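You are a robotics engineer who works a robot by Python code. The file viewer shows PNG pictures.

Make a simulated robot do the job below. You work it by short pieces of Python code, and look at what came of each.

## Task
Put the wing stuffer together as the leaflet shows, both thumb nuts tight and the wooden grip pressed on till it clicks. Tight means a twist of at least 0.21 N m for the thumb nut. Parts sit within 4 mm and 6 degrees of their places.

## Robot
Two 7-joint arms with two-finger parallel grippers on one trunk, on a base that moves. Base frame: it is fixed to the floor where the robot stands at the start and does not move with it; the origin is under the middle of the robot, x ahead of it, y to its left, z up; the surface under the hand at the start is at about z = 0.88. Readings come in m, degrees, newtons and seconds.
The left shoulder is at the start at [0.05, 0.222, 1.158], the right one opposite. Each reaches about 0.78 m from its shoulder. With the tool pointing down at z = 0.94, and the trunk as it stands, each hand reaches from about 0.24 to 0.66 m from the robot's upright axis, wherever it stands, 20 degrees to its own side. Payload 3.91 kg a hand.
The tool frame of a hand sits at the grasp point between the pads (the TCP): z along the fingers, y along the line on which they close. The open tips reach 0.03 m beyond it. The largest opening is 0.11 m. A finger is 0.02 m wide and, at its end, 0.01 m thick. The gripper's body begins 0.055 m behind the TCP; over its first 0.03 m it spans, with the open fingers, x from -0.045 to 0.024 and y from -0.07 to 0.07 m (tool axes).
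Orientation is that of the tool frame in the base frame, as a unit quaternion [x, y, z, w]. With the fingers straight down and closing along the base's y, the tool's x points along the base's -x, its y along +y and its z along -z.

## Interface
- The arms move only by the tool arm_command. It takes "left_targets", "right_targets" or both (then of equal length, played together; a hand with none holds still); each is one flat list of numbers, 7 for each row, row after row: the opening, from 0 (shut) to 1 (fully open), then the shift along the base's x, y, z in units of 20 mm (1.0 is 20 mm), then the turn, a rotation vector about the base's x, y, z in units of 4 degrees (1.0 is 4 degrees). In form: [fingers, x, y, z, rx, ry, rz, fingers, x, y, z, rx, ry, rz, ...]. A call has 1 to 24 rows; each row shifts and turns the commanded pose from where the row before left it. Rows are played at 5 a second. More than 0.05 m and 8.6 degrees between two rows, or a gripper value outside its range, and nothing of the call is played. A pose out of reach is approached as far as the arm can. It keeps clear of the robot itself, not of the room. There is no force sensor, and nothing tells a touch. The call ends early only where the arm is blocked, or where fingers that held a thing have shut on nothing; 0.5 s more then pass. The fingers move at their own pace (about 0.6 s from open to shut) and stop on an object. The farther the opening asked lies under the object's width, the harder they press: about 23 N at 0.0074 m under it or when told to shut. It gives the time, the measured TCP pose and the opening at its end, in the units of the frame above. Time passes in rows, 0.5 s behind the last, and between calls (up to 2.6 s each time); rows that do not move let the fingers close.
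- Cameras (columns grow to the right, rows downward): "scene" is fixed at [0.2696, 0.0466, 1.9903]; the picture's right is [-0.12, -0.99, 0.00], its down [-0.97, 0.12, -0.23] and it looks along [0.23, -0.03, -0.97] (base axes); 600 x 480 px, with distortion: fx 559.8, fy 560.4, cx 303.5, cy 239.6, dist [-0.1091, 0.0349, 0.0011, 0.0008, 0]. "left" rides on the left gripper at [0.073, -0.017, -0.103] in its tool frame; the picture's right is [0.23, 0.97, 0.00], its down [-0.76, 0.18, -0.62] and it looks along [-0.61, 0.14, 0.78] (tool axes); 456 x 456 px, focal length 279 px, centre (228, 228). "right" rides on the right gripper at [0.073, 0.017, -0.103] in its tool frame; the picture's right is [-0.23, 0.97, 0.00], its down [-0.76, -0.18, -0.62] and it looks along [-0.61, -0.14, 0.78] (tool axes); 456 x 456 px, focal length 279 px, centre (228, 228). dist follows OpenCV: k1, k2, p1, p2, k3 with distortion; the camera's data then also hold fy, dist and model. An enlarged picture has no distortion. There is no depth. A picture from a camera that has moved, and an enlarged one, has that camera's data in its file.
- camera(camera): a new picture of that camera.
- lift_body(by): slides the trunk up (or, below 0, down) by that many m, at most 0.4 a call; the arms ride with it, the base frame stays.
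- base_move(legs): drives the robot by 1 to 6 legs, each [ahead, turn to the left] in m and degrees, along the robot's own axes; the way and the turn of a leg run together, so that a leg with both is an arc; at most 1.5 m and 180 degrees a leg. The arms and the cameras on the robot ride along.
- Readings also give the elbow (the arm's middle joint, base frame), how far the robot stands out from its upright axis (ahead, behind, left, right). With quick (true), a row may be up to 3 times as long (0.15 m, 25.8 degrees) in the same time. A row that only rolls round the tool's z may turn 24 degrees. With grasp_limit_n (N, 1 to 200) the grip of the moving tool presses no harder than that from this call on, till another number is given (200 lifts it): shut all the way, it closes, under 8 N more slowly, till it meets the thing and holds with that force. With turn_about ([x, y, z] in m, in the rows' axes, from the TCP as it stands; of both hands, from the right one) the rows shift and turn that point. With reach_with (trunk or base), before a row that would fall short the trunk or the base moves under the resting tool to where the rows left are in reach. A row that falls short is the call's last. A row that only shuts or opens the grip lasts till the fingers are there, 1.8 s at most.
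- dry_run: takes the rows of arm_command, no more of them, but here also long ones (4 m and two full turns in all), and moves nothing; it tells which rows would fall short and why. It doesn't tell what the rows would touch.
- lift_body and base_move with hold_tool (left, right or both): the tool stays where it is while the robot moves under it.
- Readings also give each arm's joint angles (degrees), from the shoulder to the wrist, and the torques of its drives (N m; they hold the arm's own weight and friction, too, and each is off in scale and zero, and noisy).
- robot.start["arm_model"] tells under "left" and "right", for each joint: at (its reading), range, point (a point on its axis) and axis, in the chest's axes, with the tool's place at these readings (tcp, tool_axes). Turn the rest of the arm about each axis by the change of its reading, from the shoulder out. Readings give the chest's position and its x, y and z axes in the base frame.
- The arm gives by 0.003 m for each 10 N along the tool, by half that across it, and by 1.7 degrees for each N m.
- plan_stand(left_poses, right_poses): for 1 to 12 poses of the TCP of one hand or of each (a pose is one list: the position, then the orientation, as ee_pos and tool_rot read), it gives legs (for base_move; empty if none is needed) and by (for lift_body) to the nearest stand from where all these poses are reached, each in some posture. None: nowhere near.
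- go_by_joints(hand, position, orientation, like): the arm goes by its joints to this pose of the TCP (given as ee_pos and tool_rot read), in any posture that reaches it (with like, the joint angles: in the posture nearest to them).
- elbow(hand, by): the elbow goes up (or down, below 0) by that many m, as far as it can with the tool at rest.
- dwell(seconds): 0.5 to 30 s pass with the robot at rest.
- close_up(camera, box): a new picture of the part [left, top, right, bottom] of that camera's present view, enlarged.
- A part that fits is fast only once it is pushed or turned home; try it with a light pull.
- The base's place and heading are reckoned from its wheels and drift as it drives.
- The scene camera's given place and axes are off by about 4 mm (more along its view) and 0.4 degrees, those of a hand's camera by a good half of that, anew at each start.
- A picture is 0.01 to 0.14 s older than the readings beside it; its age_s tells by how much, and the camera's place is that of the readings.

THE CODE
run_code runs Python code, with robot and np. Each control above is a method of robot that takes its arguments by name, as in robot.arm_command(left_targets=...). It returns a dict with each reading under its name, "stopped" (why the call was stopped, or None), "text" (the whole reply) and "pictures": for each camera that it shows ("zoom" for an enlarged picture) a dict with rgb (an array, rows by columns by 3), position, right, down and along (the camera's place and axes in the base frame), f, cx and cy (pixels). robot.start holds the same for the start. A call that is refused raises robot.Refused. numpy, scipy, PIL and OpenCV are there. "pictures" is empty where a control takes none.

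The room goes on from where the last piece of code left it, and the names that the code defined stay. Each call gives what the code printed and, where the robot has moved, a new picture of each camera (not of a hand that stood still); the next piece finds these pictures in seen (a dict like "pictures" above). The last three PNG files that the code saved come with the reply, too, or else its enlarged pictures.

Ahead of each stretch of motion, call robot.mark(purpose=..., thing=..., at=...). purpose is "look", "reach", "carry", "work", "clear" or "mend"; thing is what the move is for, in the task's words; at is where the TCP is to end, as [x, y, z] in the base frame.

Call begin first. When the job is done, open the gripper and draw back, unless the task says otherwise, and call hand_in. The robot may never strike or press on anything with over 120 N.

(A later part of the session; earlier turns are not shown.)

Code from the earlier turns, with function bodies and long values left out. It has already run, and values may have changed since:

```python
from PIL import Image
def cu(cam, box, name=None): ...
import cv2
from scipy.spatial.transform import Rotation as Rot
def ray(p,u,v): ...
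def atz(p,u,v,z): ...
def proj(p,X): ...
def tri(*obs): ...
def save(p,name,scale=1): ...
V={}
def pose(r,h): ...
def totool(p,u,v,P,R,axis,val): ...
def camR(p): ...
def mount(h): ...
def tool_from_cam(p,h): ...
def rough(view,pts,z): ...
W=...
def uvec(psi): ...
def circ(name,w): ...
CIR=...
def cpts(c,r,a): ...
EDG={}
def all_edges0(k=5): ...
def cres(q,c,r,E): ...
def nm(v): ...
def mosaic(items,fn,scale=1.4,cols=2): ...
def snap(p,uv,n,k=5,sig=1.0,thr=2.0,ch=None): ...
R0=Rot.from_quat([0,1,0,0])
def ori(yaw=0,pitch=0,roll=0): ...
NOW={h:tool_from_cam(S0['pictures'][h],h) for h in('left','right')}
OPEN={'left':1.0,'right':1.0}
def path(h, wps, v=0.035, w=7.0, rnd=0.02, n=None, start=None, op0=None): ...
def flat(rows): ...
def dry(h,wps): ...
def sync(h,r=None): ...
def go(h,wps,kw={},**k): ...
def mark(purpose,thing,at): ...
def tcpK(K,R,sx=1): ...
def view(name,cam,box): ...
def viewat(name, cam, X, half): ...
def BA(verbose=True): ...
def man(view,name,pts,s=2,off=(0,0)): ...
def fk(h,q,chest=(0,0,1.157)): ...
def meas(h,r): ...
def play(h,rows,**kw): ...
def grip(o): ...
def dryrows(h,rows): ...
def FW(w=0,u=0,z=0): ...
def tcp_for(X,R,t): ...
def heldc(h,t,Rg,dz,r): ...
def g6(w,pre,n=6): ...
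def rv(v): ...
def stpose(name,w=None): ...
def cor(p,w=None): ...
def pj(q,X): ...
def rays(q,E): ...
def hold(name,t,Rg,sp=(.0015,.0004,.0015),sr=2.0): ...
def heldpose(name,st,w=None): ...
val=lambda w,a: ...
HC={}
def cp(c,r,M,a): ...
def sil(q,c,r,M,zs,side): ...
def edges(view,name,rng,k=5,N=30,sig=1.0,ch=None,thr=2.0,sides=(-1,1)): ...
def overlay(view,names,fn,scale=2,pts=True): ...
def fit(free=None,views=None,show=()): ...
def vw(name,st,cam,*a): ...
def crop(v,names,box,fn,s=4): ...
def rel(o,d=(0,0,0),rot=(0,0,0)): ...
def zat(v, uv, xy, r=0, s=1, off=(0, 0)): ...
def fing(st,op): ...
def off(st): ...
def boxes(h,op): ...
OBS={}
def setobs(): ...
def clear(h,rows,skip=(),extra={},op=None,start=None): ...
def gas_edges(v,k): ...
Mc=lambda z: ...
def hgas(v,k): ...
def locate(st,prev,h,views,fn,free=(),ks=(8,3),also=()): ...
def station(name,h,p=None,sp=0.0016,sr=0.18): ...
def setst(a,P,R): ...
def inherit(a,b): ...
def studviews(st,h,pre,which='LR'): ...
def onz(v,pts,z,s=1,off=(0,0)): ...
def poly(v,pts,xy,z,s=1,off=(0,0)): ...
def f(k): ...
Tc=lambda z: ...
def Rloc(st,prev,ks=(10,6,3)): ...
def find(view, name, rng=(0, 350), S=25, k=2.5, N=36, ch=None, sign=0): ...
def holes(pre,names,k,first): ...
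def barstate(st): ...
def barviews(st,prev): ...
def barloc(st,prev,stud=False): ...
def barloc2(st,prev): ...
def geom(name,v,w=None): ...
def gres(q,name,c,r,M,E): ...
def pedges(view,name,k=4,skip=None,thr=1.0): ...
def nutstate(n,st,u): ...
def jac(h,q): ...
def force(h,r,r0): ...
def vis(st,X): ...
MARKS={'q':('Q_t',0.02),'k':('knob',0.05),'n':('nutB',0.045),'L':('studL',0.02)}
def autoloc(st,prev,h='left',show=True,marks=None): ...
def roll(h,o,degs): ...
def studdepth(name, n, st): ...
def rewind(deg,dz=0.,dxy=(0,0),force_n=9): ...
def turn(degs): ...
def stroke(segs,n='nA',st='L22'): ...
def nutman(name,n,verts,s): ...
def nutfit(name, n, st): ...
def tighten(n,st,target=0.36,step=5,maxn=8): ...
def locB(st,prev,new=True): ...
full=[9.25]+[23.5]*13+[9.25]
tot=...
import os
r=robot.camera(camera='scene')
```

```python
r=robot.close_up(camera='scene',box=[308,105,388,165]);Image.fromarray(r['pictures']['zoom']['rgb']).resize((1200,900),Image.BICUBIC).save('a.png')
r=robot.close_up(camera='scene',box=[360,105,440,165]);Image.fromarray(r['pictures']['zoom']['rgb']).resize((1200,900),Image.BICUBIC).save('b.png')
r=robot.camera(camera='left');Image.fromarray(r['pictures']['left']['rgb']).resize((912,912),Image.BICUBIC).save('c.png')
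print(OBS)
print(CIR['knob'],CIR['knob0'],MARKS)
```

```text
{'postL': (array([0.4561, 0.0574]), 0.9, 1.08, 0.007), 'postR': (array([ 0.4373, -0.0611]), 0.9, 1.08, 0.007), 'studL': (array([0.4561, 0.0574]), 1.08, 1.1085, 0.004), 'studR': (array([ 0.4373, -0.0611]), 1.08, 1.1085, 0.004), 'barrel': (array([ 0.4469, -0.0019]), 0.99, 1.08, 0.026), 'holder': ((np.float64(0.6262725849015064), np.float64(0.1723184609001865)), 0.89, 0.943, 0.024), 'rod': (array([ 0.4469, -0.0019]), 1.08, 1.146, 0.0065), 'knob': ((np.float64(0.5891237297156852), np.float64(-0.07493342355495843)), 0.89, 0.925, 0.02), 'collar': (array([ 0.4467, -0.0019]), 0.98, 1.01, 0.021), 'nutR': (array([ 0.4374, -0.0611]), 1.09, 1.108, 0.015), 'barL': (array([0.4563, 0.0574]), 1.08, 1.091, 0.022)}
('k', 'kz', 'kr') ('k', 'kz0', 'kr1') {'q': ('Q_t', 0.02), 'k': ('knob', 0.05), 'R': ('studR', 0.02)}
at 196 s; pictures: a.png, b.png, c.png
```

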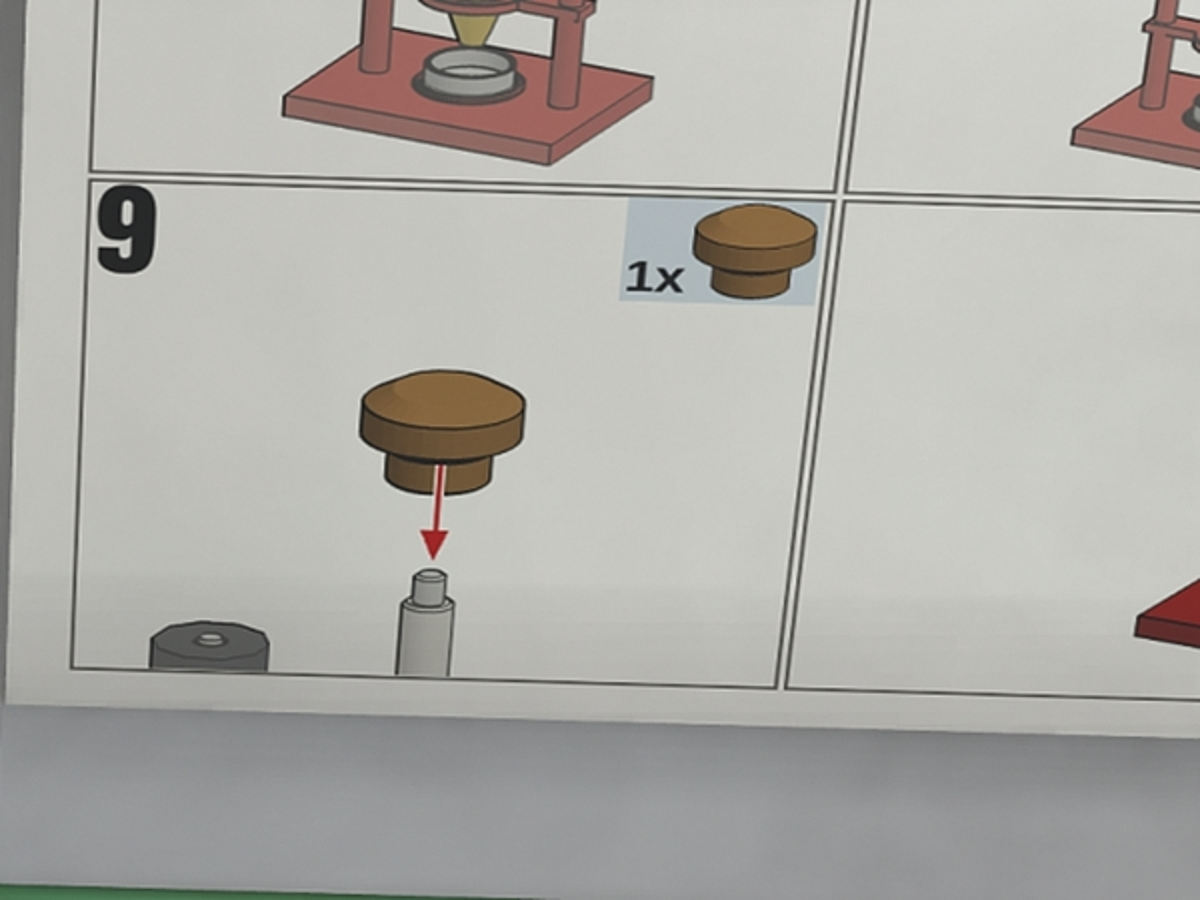

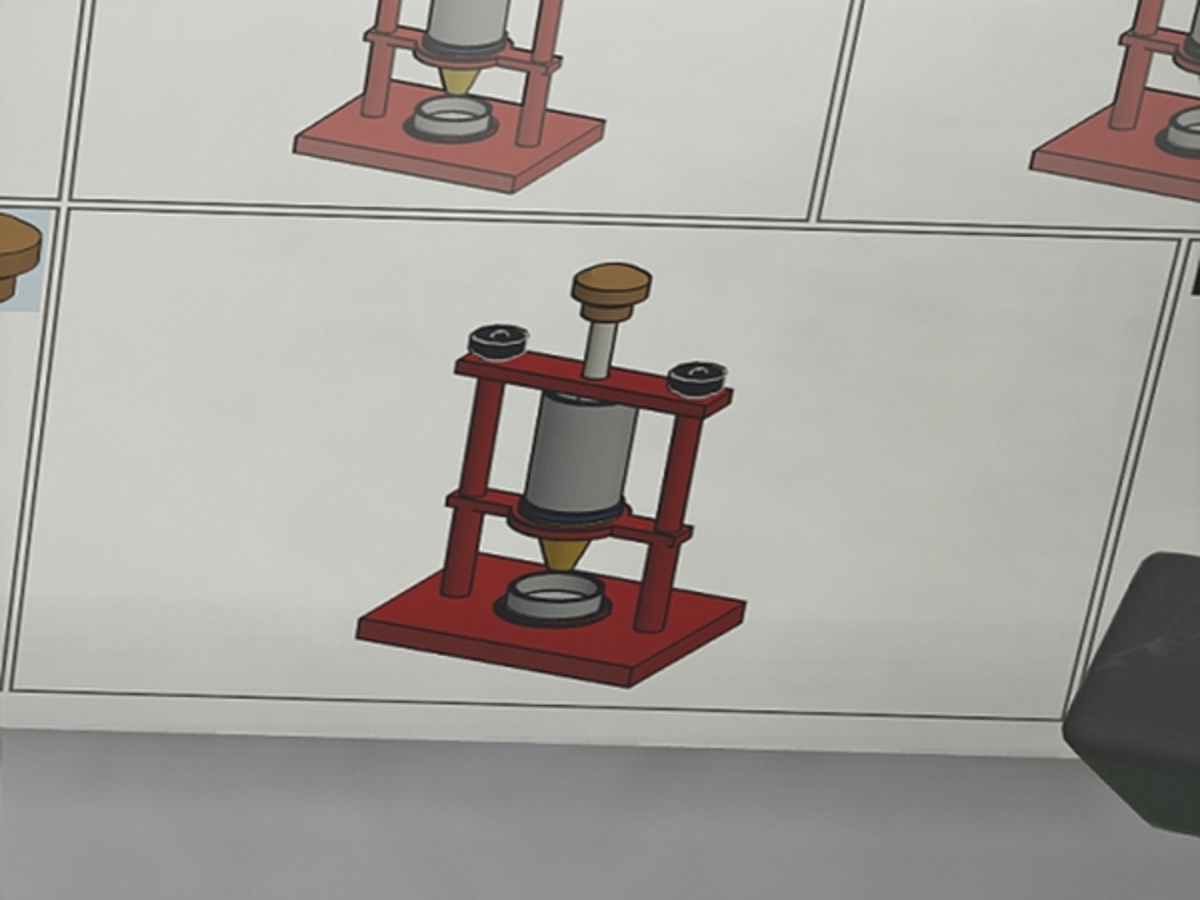

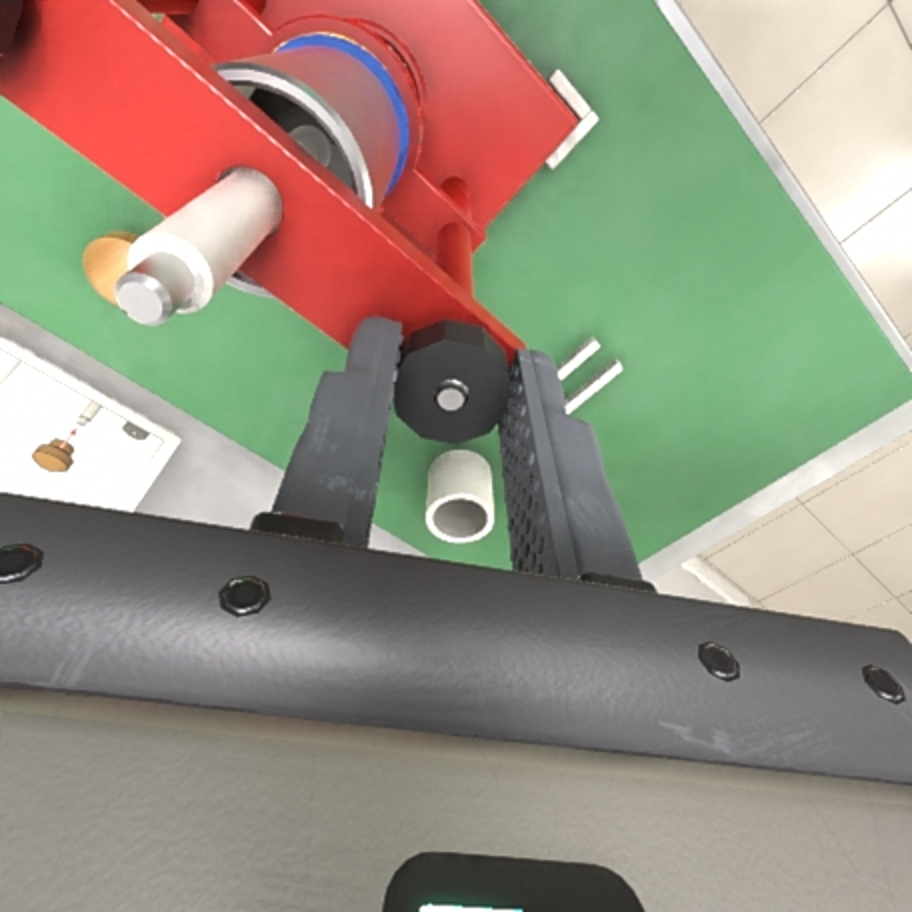

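```python
P,R=NOW['left']
Qt=np.array([W['qx'],W['qy'],W['qzs']])
for tgt,yaw,pit in [((0.43,0.21,1.16),-58,50),((0.41,0.20,1.16),-50,50),((0.39,0.19,1.16),-42,50)]:
    Rr=ori(yaw,pit)
    rows=path('left',[(P+[0,0,0.04],None,0.042),(tgt,Rr,0.042)],v=0.03,w=8.0,op0=0.042/0.11)
    cam=np.array(tgt)+Rr.apply([0.073,-0.017,-0.103]);d=Rr.inv().apply(Qt-cam)
    u=228+279*d@[0.23,0.97,0]/(d@[-0.61,0.14,0.78]);v=228+279*d@[-0.76,0.18,-0.62]/(d@[-0.61,0.14,0.78])
    print(tgt,yaw,pit,len(rows),'cam',cam.round(3),'px',round(u),round(v),'dist',np.linalg.norm(d).round(3))
    dryrows('left',rows);clear('left',rows,skip=['studL','barL','postL'])
```

```text
(0.43, 0.21, 1.16) -58 50 15 cam [0.349 0.308 1.17 ] px 118 185 dist 0.327
dry: left hand would fall short: row 13, 14, 15 (row 13: joint 7 at its end (1 is at the shoulder); short by 0.006 m and 3.0 degrees; another posture of the arm reaches the last pose; with reach_with the robot looks for a place from which the rows are in reach)
clearance mm: {'barrel': (20, 'f-', 0), 'rod': (18, 'f-', 0)}
(0.41, 0.2, 1.16) -50 50 14 cam [0.316 0.285 1.17 ] px 112 183 dist 0.318
dry: left hand would fall short: row 14 (row 14: joint 7 at its end (1 is at the shoulder); short by 0.004 m and 2.0 degrees; another posture of the arm reaches the last pose; with reach_with the robot looks for a place from which the rows are in reach)
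clearance mm: {'barrel': (20, 'f-', 0), 'rod': (18, 'f-', 0)}
(0.39, 0.19, 1.16) -42 50 13 cam [0.285 0.262 1.17 ] px 107 181 dist 0.311
dry: every row is in reach
clearance mm: {'barrel': (20, 'f-', 0), 'rod': (18, 'f-', 0)}
at 196 s; pictures: scene
```

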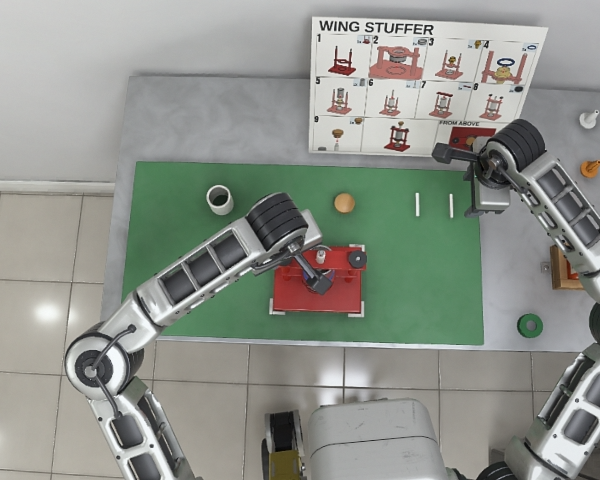

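```python
P,R=NOW['left']
tgt=np.array([0.395,0.195,1.14]);Rr=ori(-40,49)
rows=path('left',[(P+[0,0,0.042],None,0.042),(tgt,Rr,0.042)],v=0.03,w=8.0,op0=0.042/0.11,rnd=0.015)
g=np.array(grip(0.042));print(g)
rows=np.vstack([g,rows])
txt=robot.dry_run(left_targets=flat(rows))['text'];print(txt)
OBS['nutL']=(OBS['studL'][0],1.09,1.108,0.015)
clear('left',rows)
if 'every row' in txt:
    mark('clear','thumb nut',tgt)
    r=play('left',rows)
```

```text
[[0.3818 0.     0.     0.     0.     0.     0.    ]]
every row is in reach
clearance mm: {'postL': (22, 'f+', 0), 'studL': (17, 'f+', 0), 'barrel': (17, 'f-', 0), 'rod': (18, 'f-', 0), 'barL': (6, 'f+', 0), 'nutL': (6, 'f+', 0)}
left rows 14 t 199.4 stopped None 
 pos [0.395  0.1961 1.1388] meas-cmd mm [-0.   1.1 -1.2] deg [-0.09 -0.08  0.22] open 0.0419 
 q [103.3, 79.3, -78.3, 134.0, -86.3, 59.0, -159.7] tau [6.88, -2.87, 4.93, -1.99, -0.28, -0.58, 0.04] elbow [0.1211, 0.5092, 1.18] chest z 1.1568
at 199 s; pictures: scene, left
```

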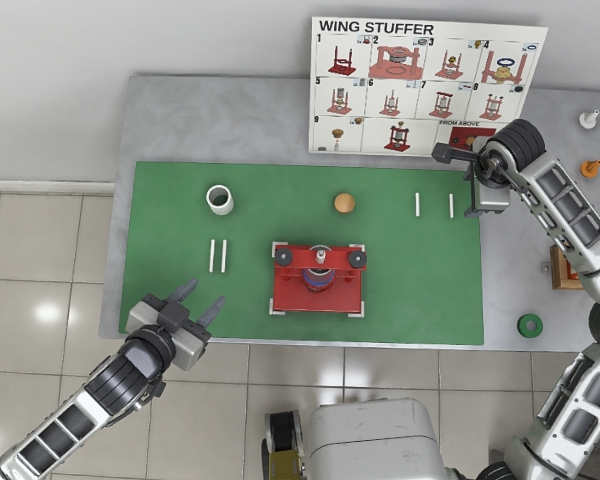

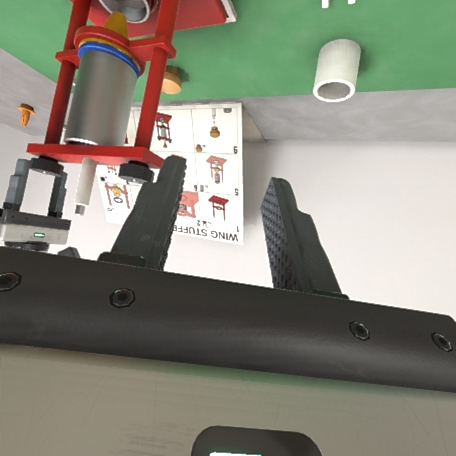

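```python
station('L27','left')
vw('l27a','L27','left',[15,110,175,240]);vw('l27b','L27','left',[30,0,200,130])
Image.fromarray(V['l27a']['rgb'][::-1,::-1]).resize((1100,int(1100*V['l27a']['rgb'].shape[0]/V['l27a']['rgb'].shape[1])),Image.BICUBIC).save('a.png')
Image.fromarray(V['l27b']['rgb'][::-1,::-1]).resize((1100,int(1100*V['l27b']['rgb'].shape[0]/V['l27b']['rgb'].shape[1])),Image.BICUBIC).save('b.png')
vw('l27L','L27','left',FW(0,0.06,1.095),0.035);vw('l27R','L27','left',FW(0,-0.06,1.095),0.035);vw('l27q','L27','left',np.array([W['qx'],W['qy'],1.13]),0.035)
Image.fromarray(np.hstack([cv2.resize(V[k]['rgb'][::-1,::-1],(640,640),interpolation=cv2.INTER_CUBIC) for k in('l27L','l27q','l27R')])).save('c.png')
```

```text
at 199 s; pictures: a.png, b.png, c.png
```

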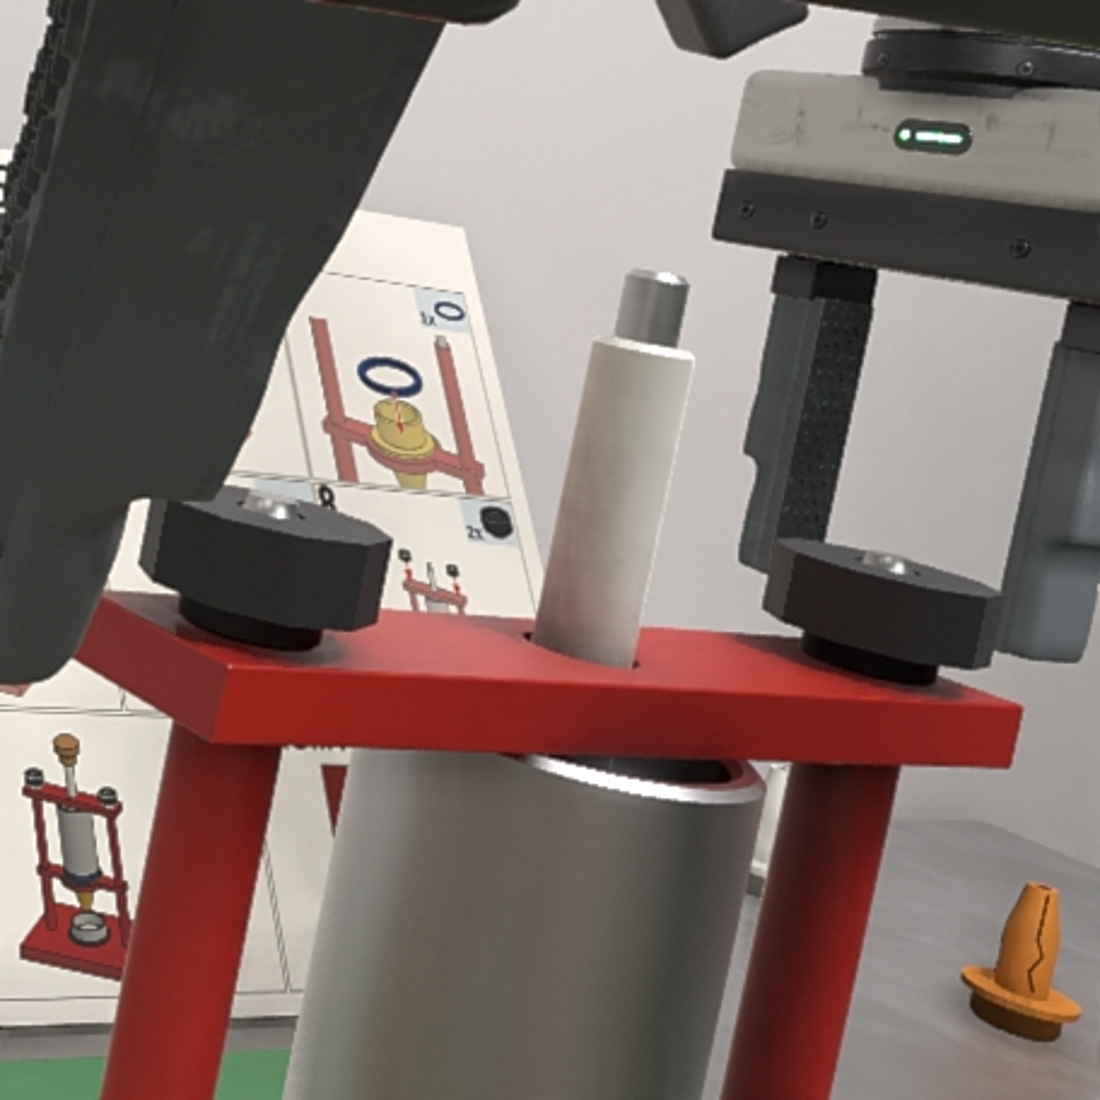

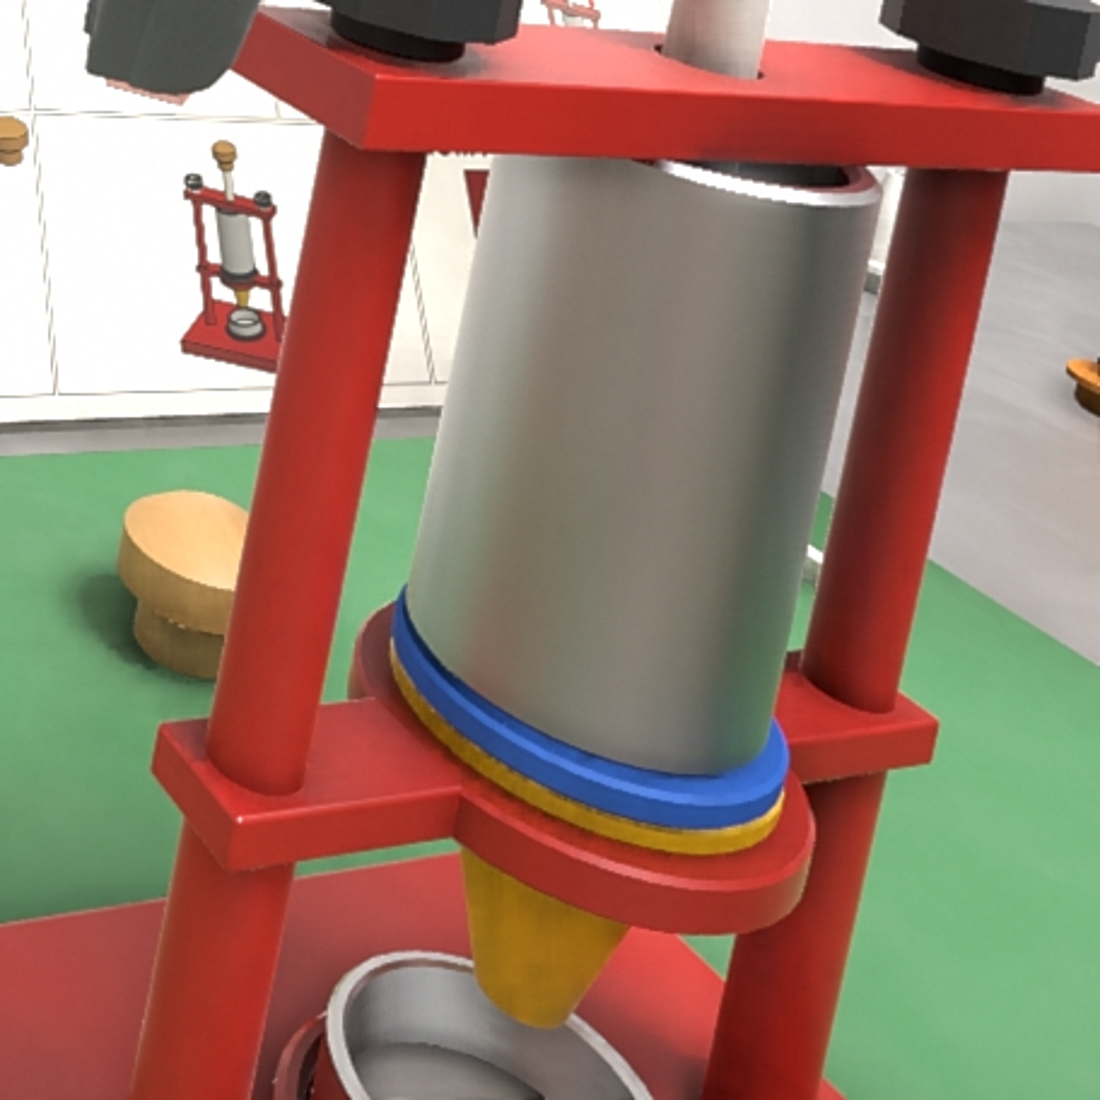

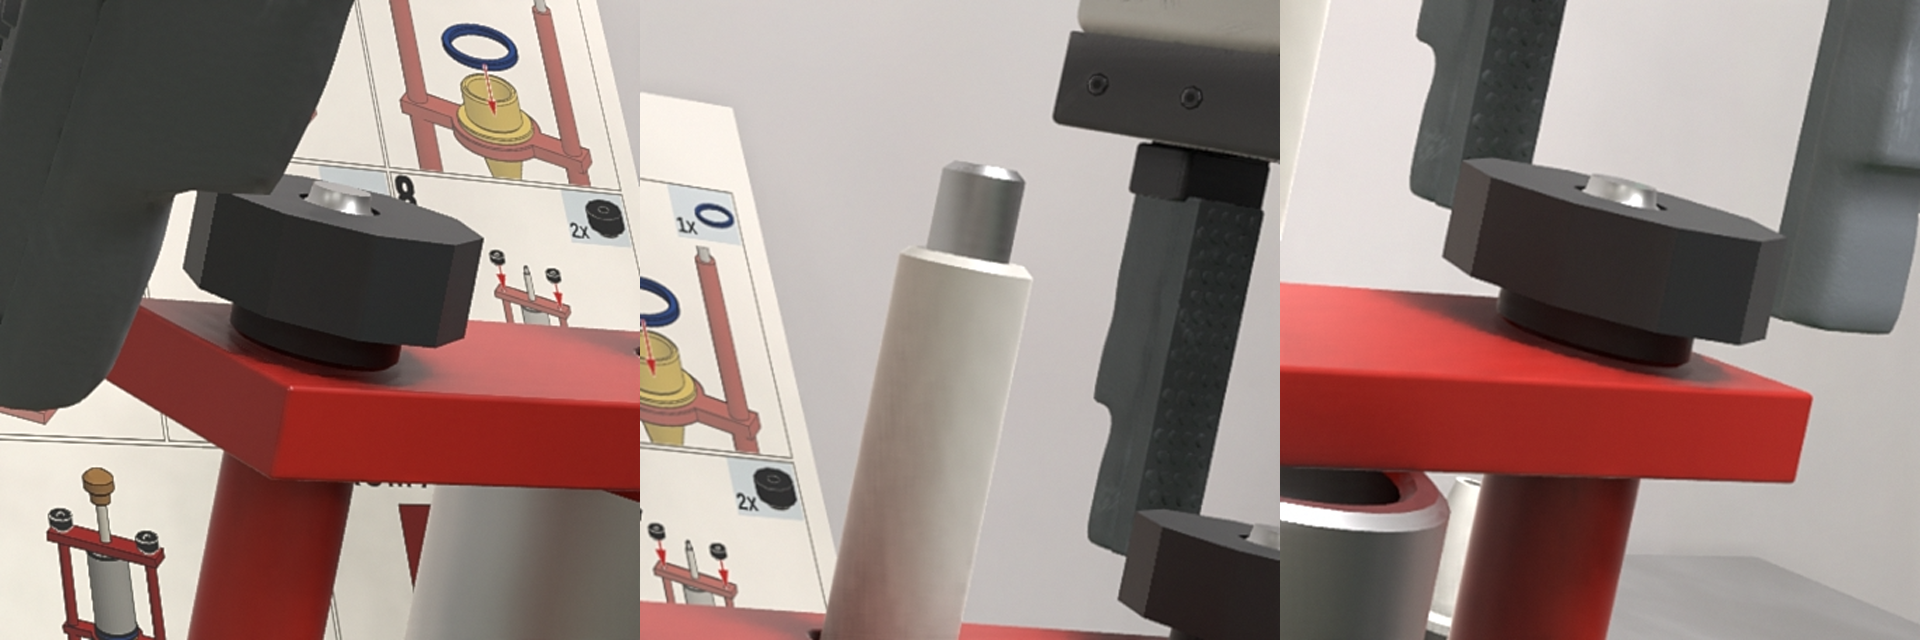

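```python
P,R=NOW['right'];print(P,(R*R0.inv()).as_euler('zyx',degrees=True))
Rk=ori(-99)
K=np.array([W['kx'],W['ky']])
rows=path('right',[(np.r_[K+[-0.004,-0.015],1.03],Rk,0.058),(np.r_[K,0.968],Rk,0.058)],v=0.035,rnd=0.04)
txt=robot.dry_run(right_targets=flat(np.vstack([rows,rel(0.058,(0,0,-0.04),(0,0,0))])))['text'];print(txt)
clear('right',rows)
if 'every row' in txt:
    mark('reach','wooden grip',np.r_[K,0.93])
    r=play('right',rows)
    print(r['left_ee_pos'] if 'left_ee_pos' in r else [k for k in r])
```

```text
[ 0.53  -0.275  1.1  ] [-99.1804   0.126    0.0187]
every row is in reach
clearance mm: {'knob': (16, 'f-', 9)}
right rows 10 t 201.8 stopped None 
 pos [ 0.5889 -0.0748  0.9681] meas-cmd mm [-0.4  0.2  0.1] deg [ 0.14  0.25 -0.27] open 0.059 
 q [94.7, 5.5, -102.3, 43.2, -77.9, 85.5, -44.0] tau [15.74, 0.53, 4.77, -1.12, 0.15, -0.19, 0.07] elbow [0.3475, -0.2331, 1.1753] chest z 1.1568
[0.3947, 0.1953, 1.1388]
at 202 s; pictures: scene, right
```

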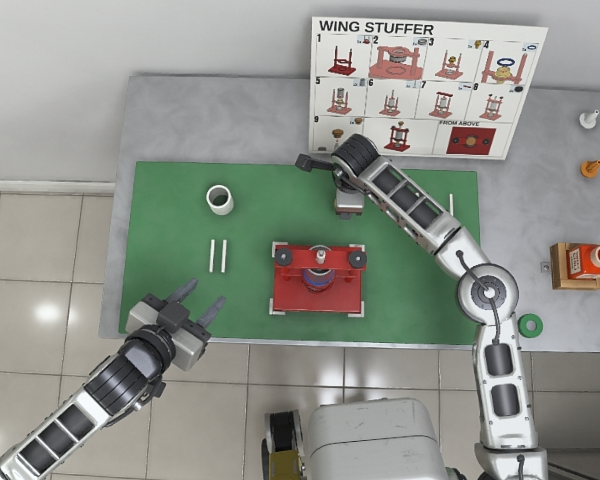

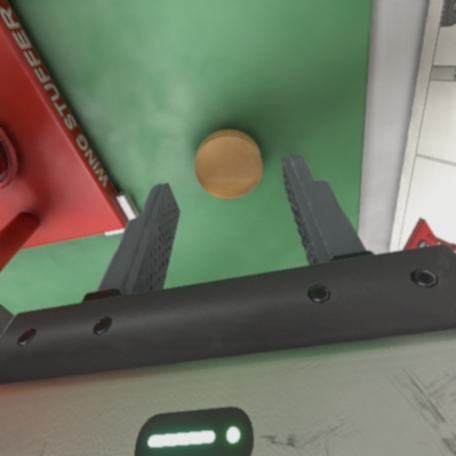

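```python
station('R19','right')
vw('r19k','R19','right',np.r_[K,0.915],0.032)
W['kzb']=0.907;CIR['knobb']=('k','kzb','kr')
edges('r19k','knob',(100,260),10,30,ch=(1,-1,0));edges('r19k','knobb',(-70,70),12,24,ch=(1,-1,0))
fit(['st_R19_*','kzb'],['R19'],None)
edges('r19k','knob',(95,265),4,36,ch=(1,-1,0));edges('r19k','knobb',(-70,70),4,24,ch=(1,-1,0))
fit(['st_R19_*','kzb'],['R19'],('kzb',))
vw('l27k','L27','left',np.r_[K,0.92],0.06)
mosaic([('r19k',['knob','knobb']),('l27k',['knob','knobb','knob0',fing('R19',0.059)])],'a.png',2,2)
print(off('R19')*1e3, stpose('R19')[0])
```

```text
kzb=0.9070(30.0)
st_R19_ [-0.4 -0.4  0.3] [ 0.    0.03 -0.  ] sd [0.2 0.2 0.7]
{}
[0.3826 0.0528 0.2286] [ 0.5889 -0.075   0.9678]
at 202 s; pictures: a.png
```

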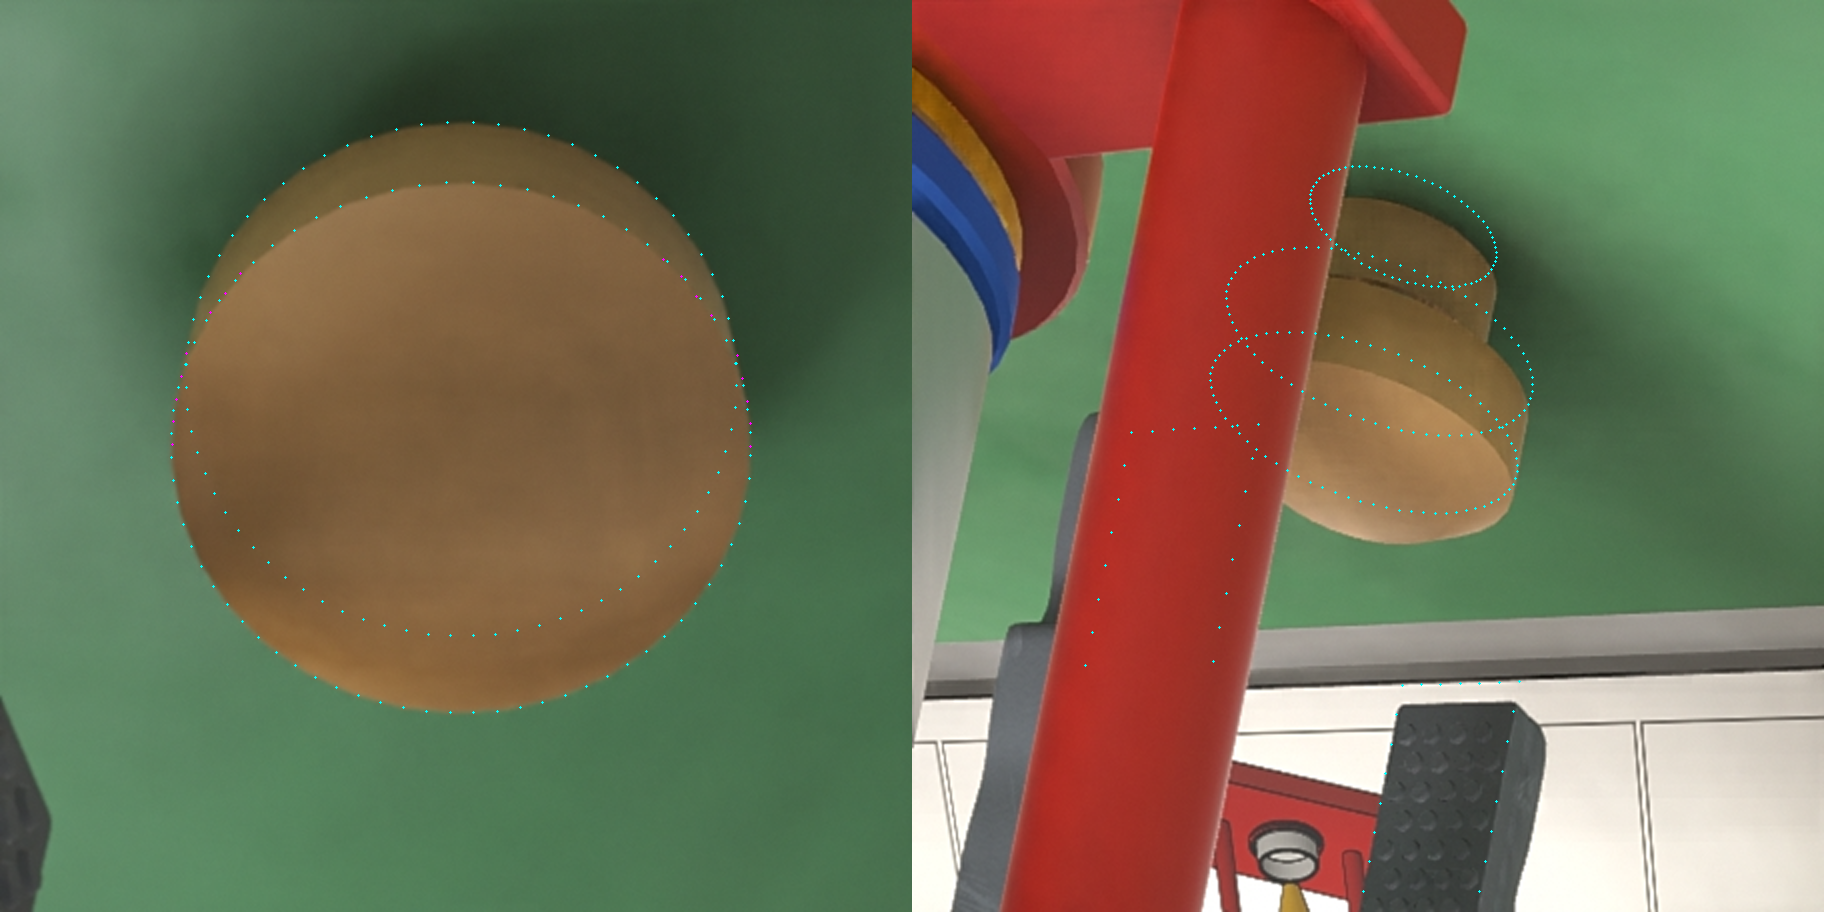

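```python
P,R=NOW['right']
tgt=np.r_[K+off('R19')[:2]*0.75,0.9305]
rows=np.vstack([path('right',[(tgt,None,0.05)],v=0.02),rel(0.046,(0,0,0),(0,0,0)),grip(0.028)])
r=play('right',rows,grasp_limit_n=200);rg=r
station('R20','right');inherit('R20','R19')
vw('r20k','R20','right',np.r_[K,0.915],0.036)
vw('l27k2','L27','left',np.r_[K,0.92],0.06)
mosaic([('r20k',['knob','knobb',fing('R20',r['right_opening'])]),('l27k2',[])],'a.png',2,2)
```

```text
right rows 6 t 203.7 stopped None 
 pos [ 0.5893 -0.0747  0.9303] meas-cmd mm [-0.3  0.2 -0.2] deg [-0.03 -0.21  0.28] open 0.0382 
 q [91.1, 5.3, -103.4, 43.1, -79.6, 81.6, -44.3] tau [15.42, 0.1, 4.63, -1.54, 0.2, -0.1, 0.04] elbow [0.3461, -0.2323, 1.1583] chest z 1.1568
at 204 s; pictures: scene, right, a.png
```

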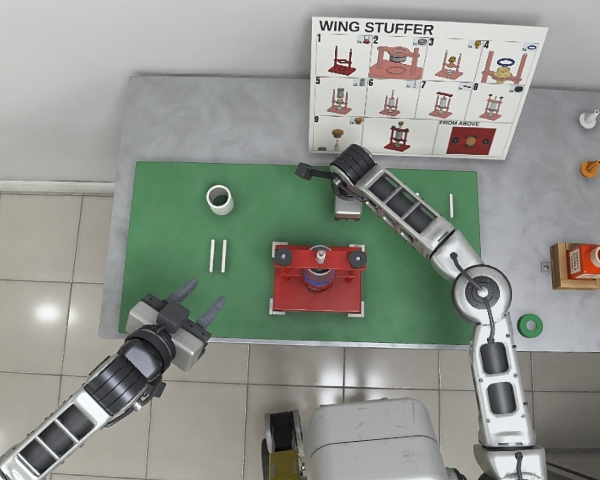

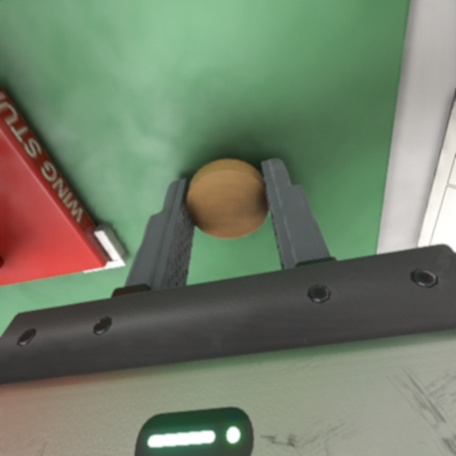

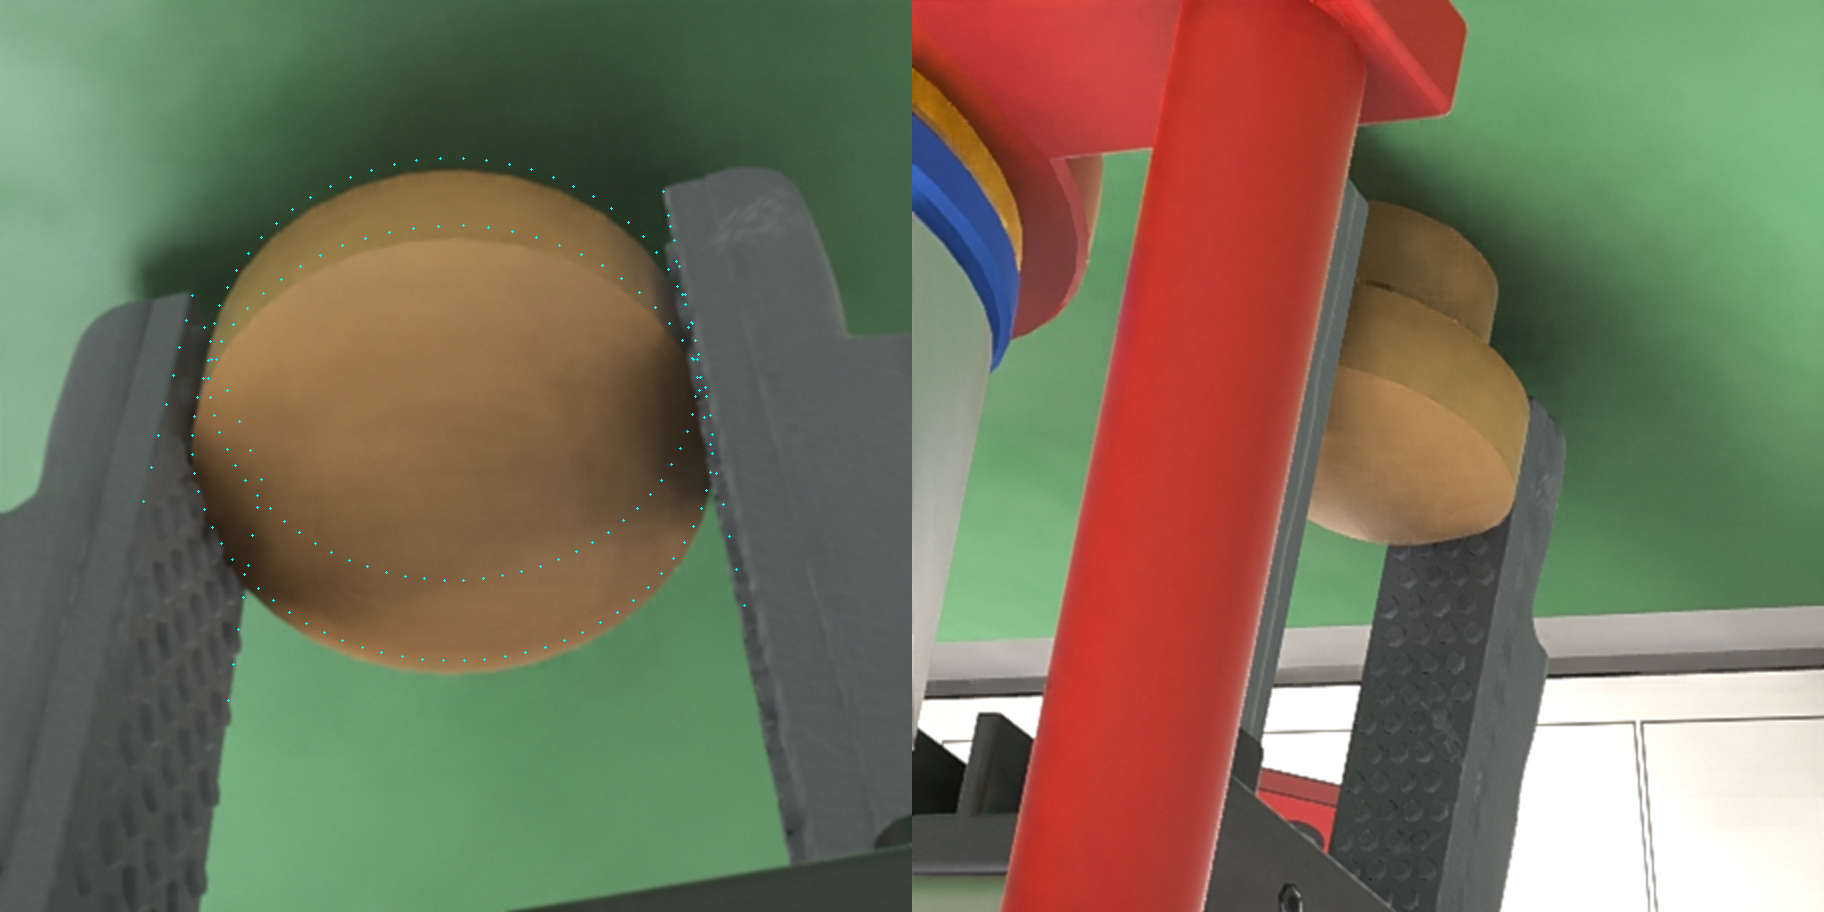

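```python
print({k:HC[k] for k in list(HC)[-6:]}); print({k:CIR[k] for k in ('Q_t','Q_s','studL','NL','T_o')}, W['prt'],W['prt2'],W['prs'])
edges('r20k','knob',(100,260),10,30,ch=(1,-1,0));edges('r20k','knobb',(-60,60),12,24,ch=(1,-1,0))
fit(['st_R20_*'],['R20'],())
Ps,Rs=stpose('R20');t=Rs.T@(np.r_[K,W['kz']]-Ps);print(t,off('R20')*1e3,[len(EDG[('r20k',n)]) for n in('knob','knobb')])
mosaic([('r20k',['knob','knobb']),('l27q',['Q_t','Q_s','|Q_s'])],'a.png',2,2)
```

```text
{'Hc_bL': ('cb', 0.0004, 'cr1', (0, np.float64(0.06009107246329125))), 'HnA_h': ('nA', 0.0, 'ar'), 'HnA_p': ('nA', 0.0, 0.015), 'HnA_q': ('nA', -0.011, 0.015), 'HnB_h': ('nB', 0.0, 'ar'), 'HnB_p': ('nB', 0.0, 0.015)}
{'Q_t': ('q', 'qzt', 'prt2'), 'Q_s': ('q', 'qzs', 'prs'), 'studL': ('fL', 'zt', 'rt'), 'NL': ('fL', 'wz', 'wr'), 'T_o': ('t', 'tz', 'bro')} 0.003404896312047779 0.003009936261756845 0.006533527244421266
st_R20_ [ 0.8 -0.6  3.7] [-0.01 -0.01 -0.01] sd [0.1 0.3 0.8]
{('r20k', 'knob'): 2.9}
[-0.001  -0.0007  0.0156] [-0.4942 -0.8352 -3.2369] [12, 0]
at 204 s; pictures: a.png
```

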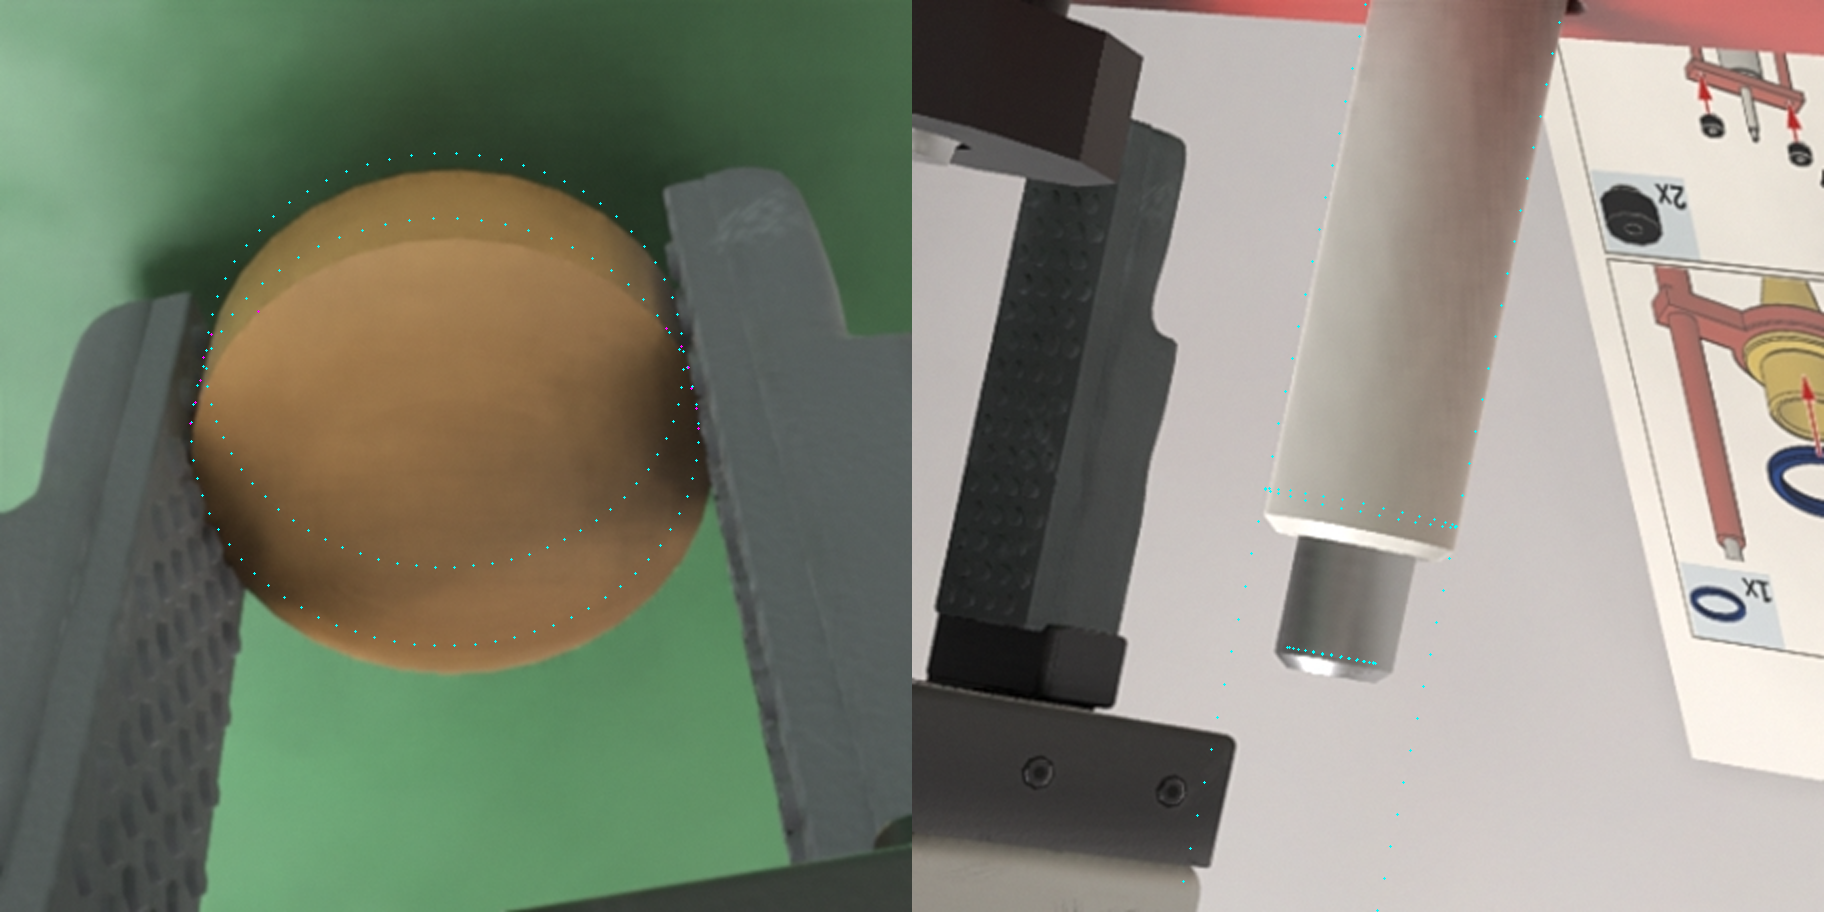

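```python
edges('r19k','knob',(95,265),4,36);edges('r19k','knobb',(-70,70),4,24)
fit(['st_R19_*','kzb'],['R19'],('kzb',))
inherit('R20','R19')
for k in (10,3):
    edges('r20k','knob',[(-50,50),(125,235)],k,40);edges('r20k','knobb',(-55,55),k,24)
    fit(['st_R20_*'],['R20'],())
Ps,Rs=stpose('R20');t=Rs.T@(np.r_[K,W['kz']]-Ps);print(t,off('R20')*1e3,[len(EDG[('r20k',n)]) for n in('knob','knobb')])
# left side camera on rod + grip on the mat
edges('l27q','|Q_s',(-0.03,-0.004),6,16,thr=3)
man('l27q','Q_s',[(1290,517),(1330,523),(1370,531),(1410,540),(1440,547)],2,(912,0))
man('l27k','knob',[(1320,364),(1380,373),(1440,399),(1490,437),(1513,475)],2,(912,0))
man('l27k','knobb',[(1340,278),(1400,288),(1460,317),(1500,350),(1526,395)],2,(912,0))
man('l27k','knob0',[(1350,198),(1400,203),(1450,225),(1485,255),(1496,285)],2,(912,0))
fit(['st_L27_*','kz0','kr1'],['L27'],('kz0','kr1'))
mosaic([('r20k',['knob','knobb']),('l27q',['Q_t','Q_s','|Q_s']),('l27k',['knob','knobb','knob0'])],'a.png',1.4,3)
```

```text
kzb=0.9070(30.0)
st_R19_ [-0.4 -0.3  0.4] [-0.    0.01 -0.  ] sd [0.2 0.3 0.7]
{}

st_R20_ [-0.  -1.2 -1.1] [-0.29 -0.15 -0.01] sd [0.2 0.3 0.5]
{('r20k', 'knob'): 1.7, ('r20k', 'knobb'): 4.1}

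st_R20_ [ 0.1 -0.9 -0.6] [-0.04 -0.13 -0.  ] sd [0.1 0.2 0.3]
{('r20k', 'knobb'): 1.2}
[-0.0006 -0.      0.0113] [ 0.2577 -0.5489  1.0628] [40, 3]
kr1=0.0125(0.3) kz0=0.8916(0.3)
st_L27_ [-1.   2.7 -1.4] [-0.04  0.11 -0.19] sd [0.7 1.3 0.5]
{('l27q', 'Q_s'): 1.0, ('l27k', 'knob'): 2.0, ('l27k', 'knobb'): 1.9}
at 204 s; pictures: a.png
```

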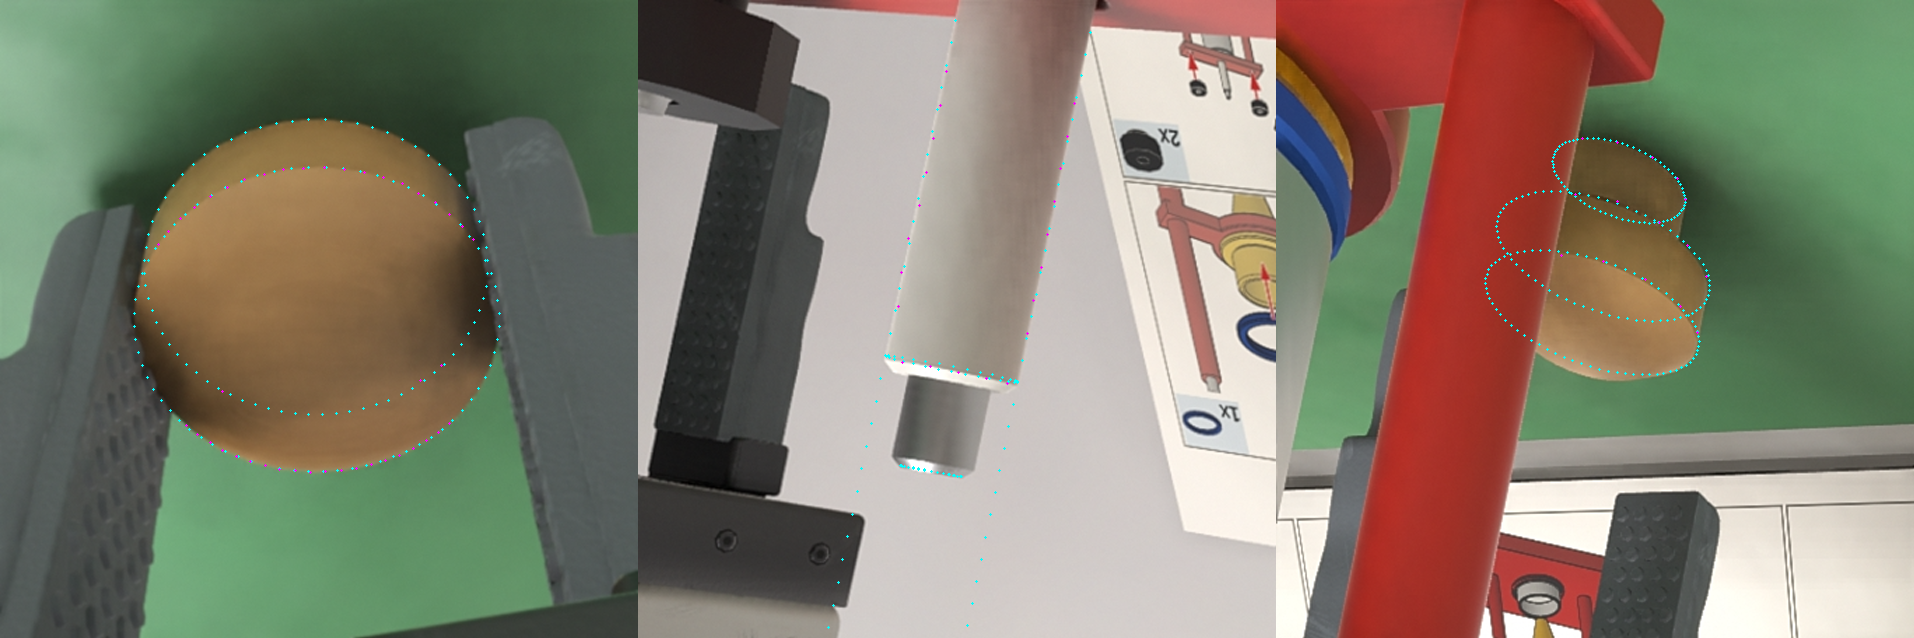

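```python
Ps,Rs=stpose('R20')
hold('kn',t,Rot.from_matrix(Rs))
W['Hk0z']=W['kz0']+0.0003-W['kz']
HC['Hk']=('kn',0.0,'kr');HC['Hkb']=('kn',-0.0111,'kr');HC['Hk0']=('kn','Hk0z','kr1')
P,R=NOW['right'];Q=np.array([W['qx'],W['qy']])
o=R.apply(t);tg=np.r_[Q-o[:2],1.190]
rows=path('right',[(P+[0,0,0.06],None,None),((0.565,-0.062,1.13),None,None),((0.51,-0.034,1.215),None,None),(tg+[0,0,0.018],None,None),(tg,None,None)],v=0.035,rnd=0.05)
txt=robot.dry_run(right_targets=flat(np.vstack([rows,rel(0.028,(0,0,-0.035),(0,0,0))])))['text'];print(txt,len(rows))
clear('right',rows,skip=['knob'],extra={'knob':(np.array([-.02,-.02,0.003]),np.array([.02,.02,0.0375]))},op=0.04)
if 'every row' in txt:
    mark('carry','wooden grip',tg-[0,0,0.012])
    r=play('right',rows);rh=r
    print(r['left_ee_pos'])
```

```text
every row is in reach 13
clearance mm: {'rod': (6, 'knob', 12)}
right rows 13 t 206.8 stopped None 
 pos [ 0.4457 -0.001   1.1906] meas-cmd mm [-1.3  0.1  0.6] deg [ 0.06 -0.25  0.27] open 0.0382 
 q [120.1, 8.0, -91.0, 69.4, -62.9, 103.0, -17.0] tau [12.27, 2.25, 5.51, -2.27, 0.19, -0.22, 0.07] elbow [0.3045, -0.241, 1.308] chest z 1.1571
[0.3947, 0.1954, 1.1388]
at 207 s; pictures: scene, right
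```

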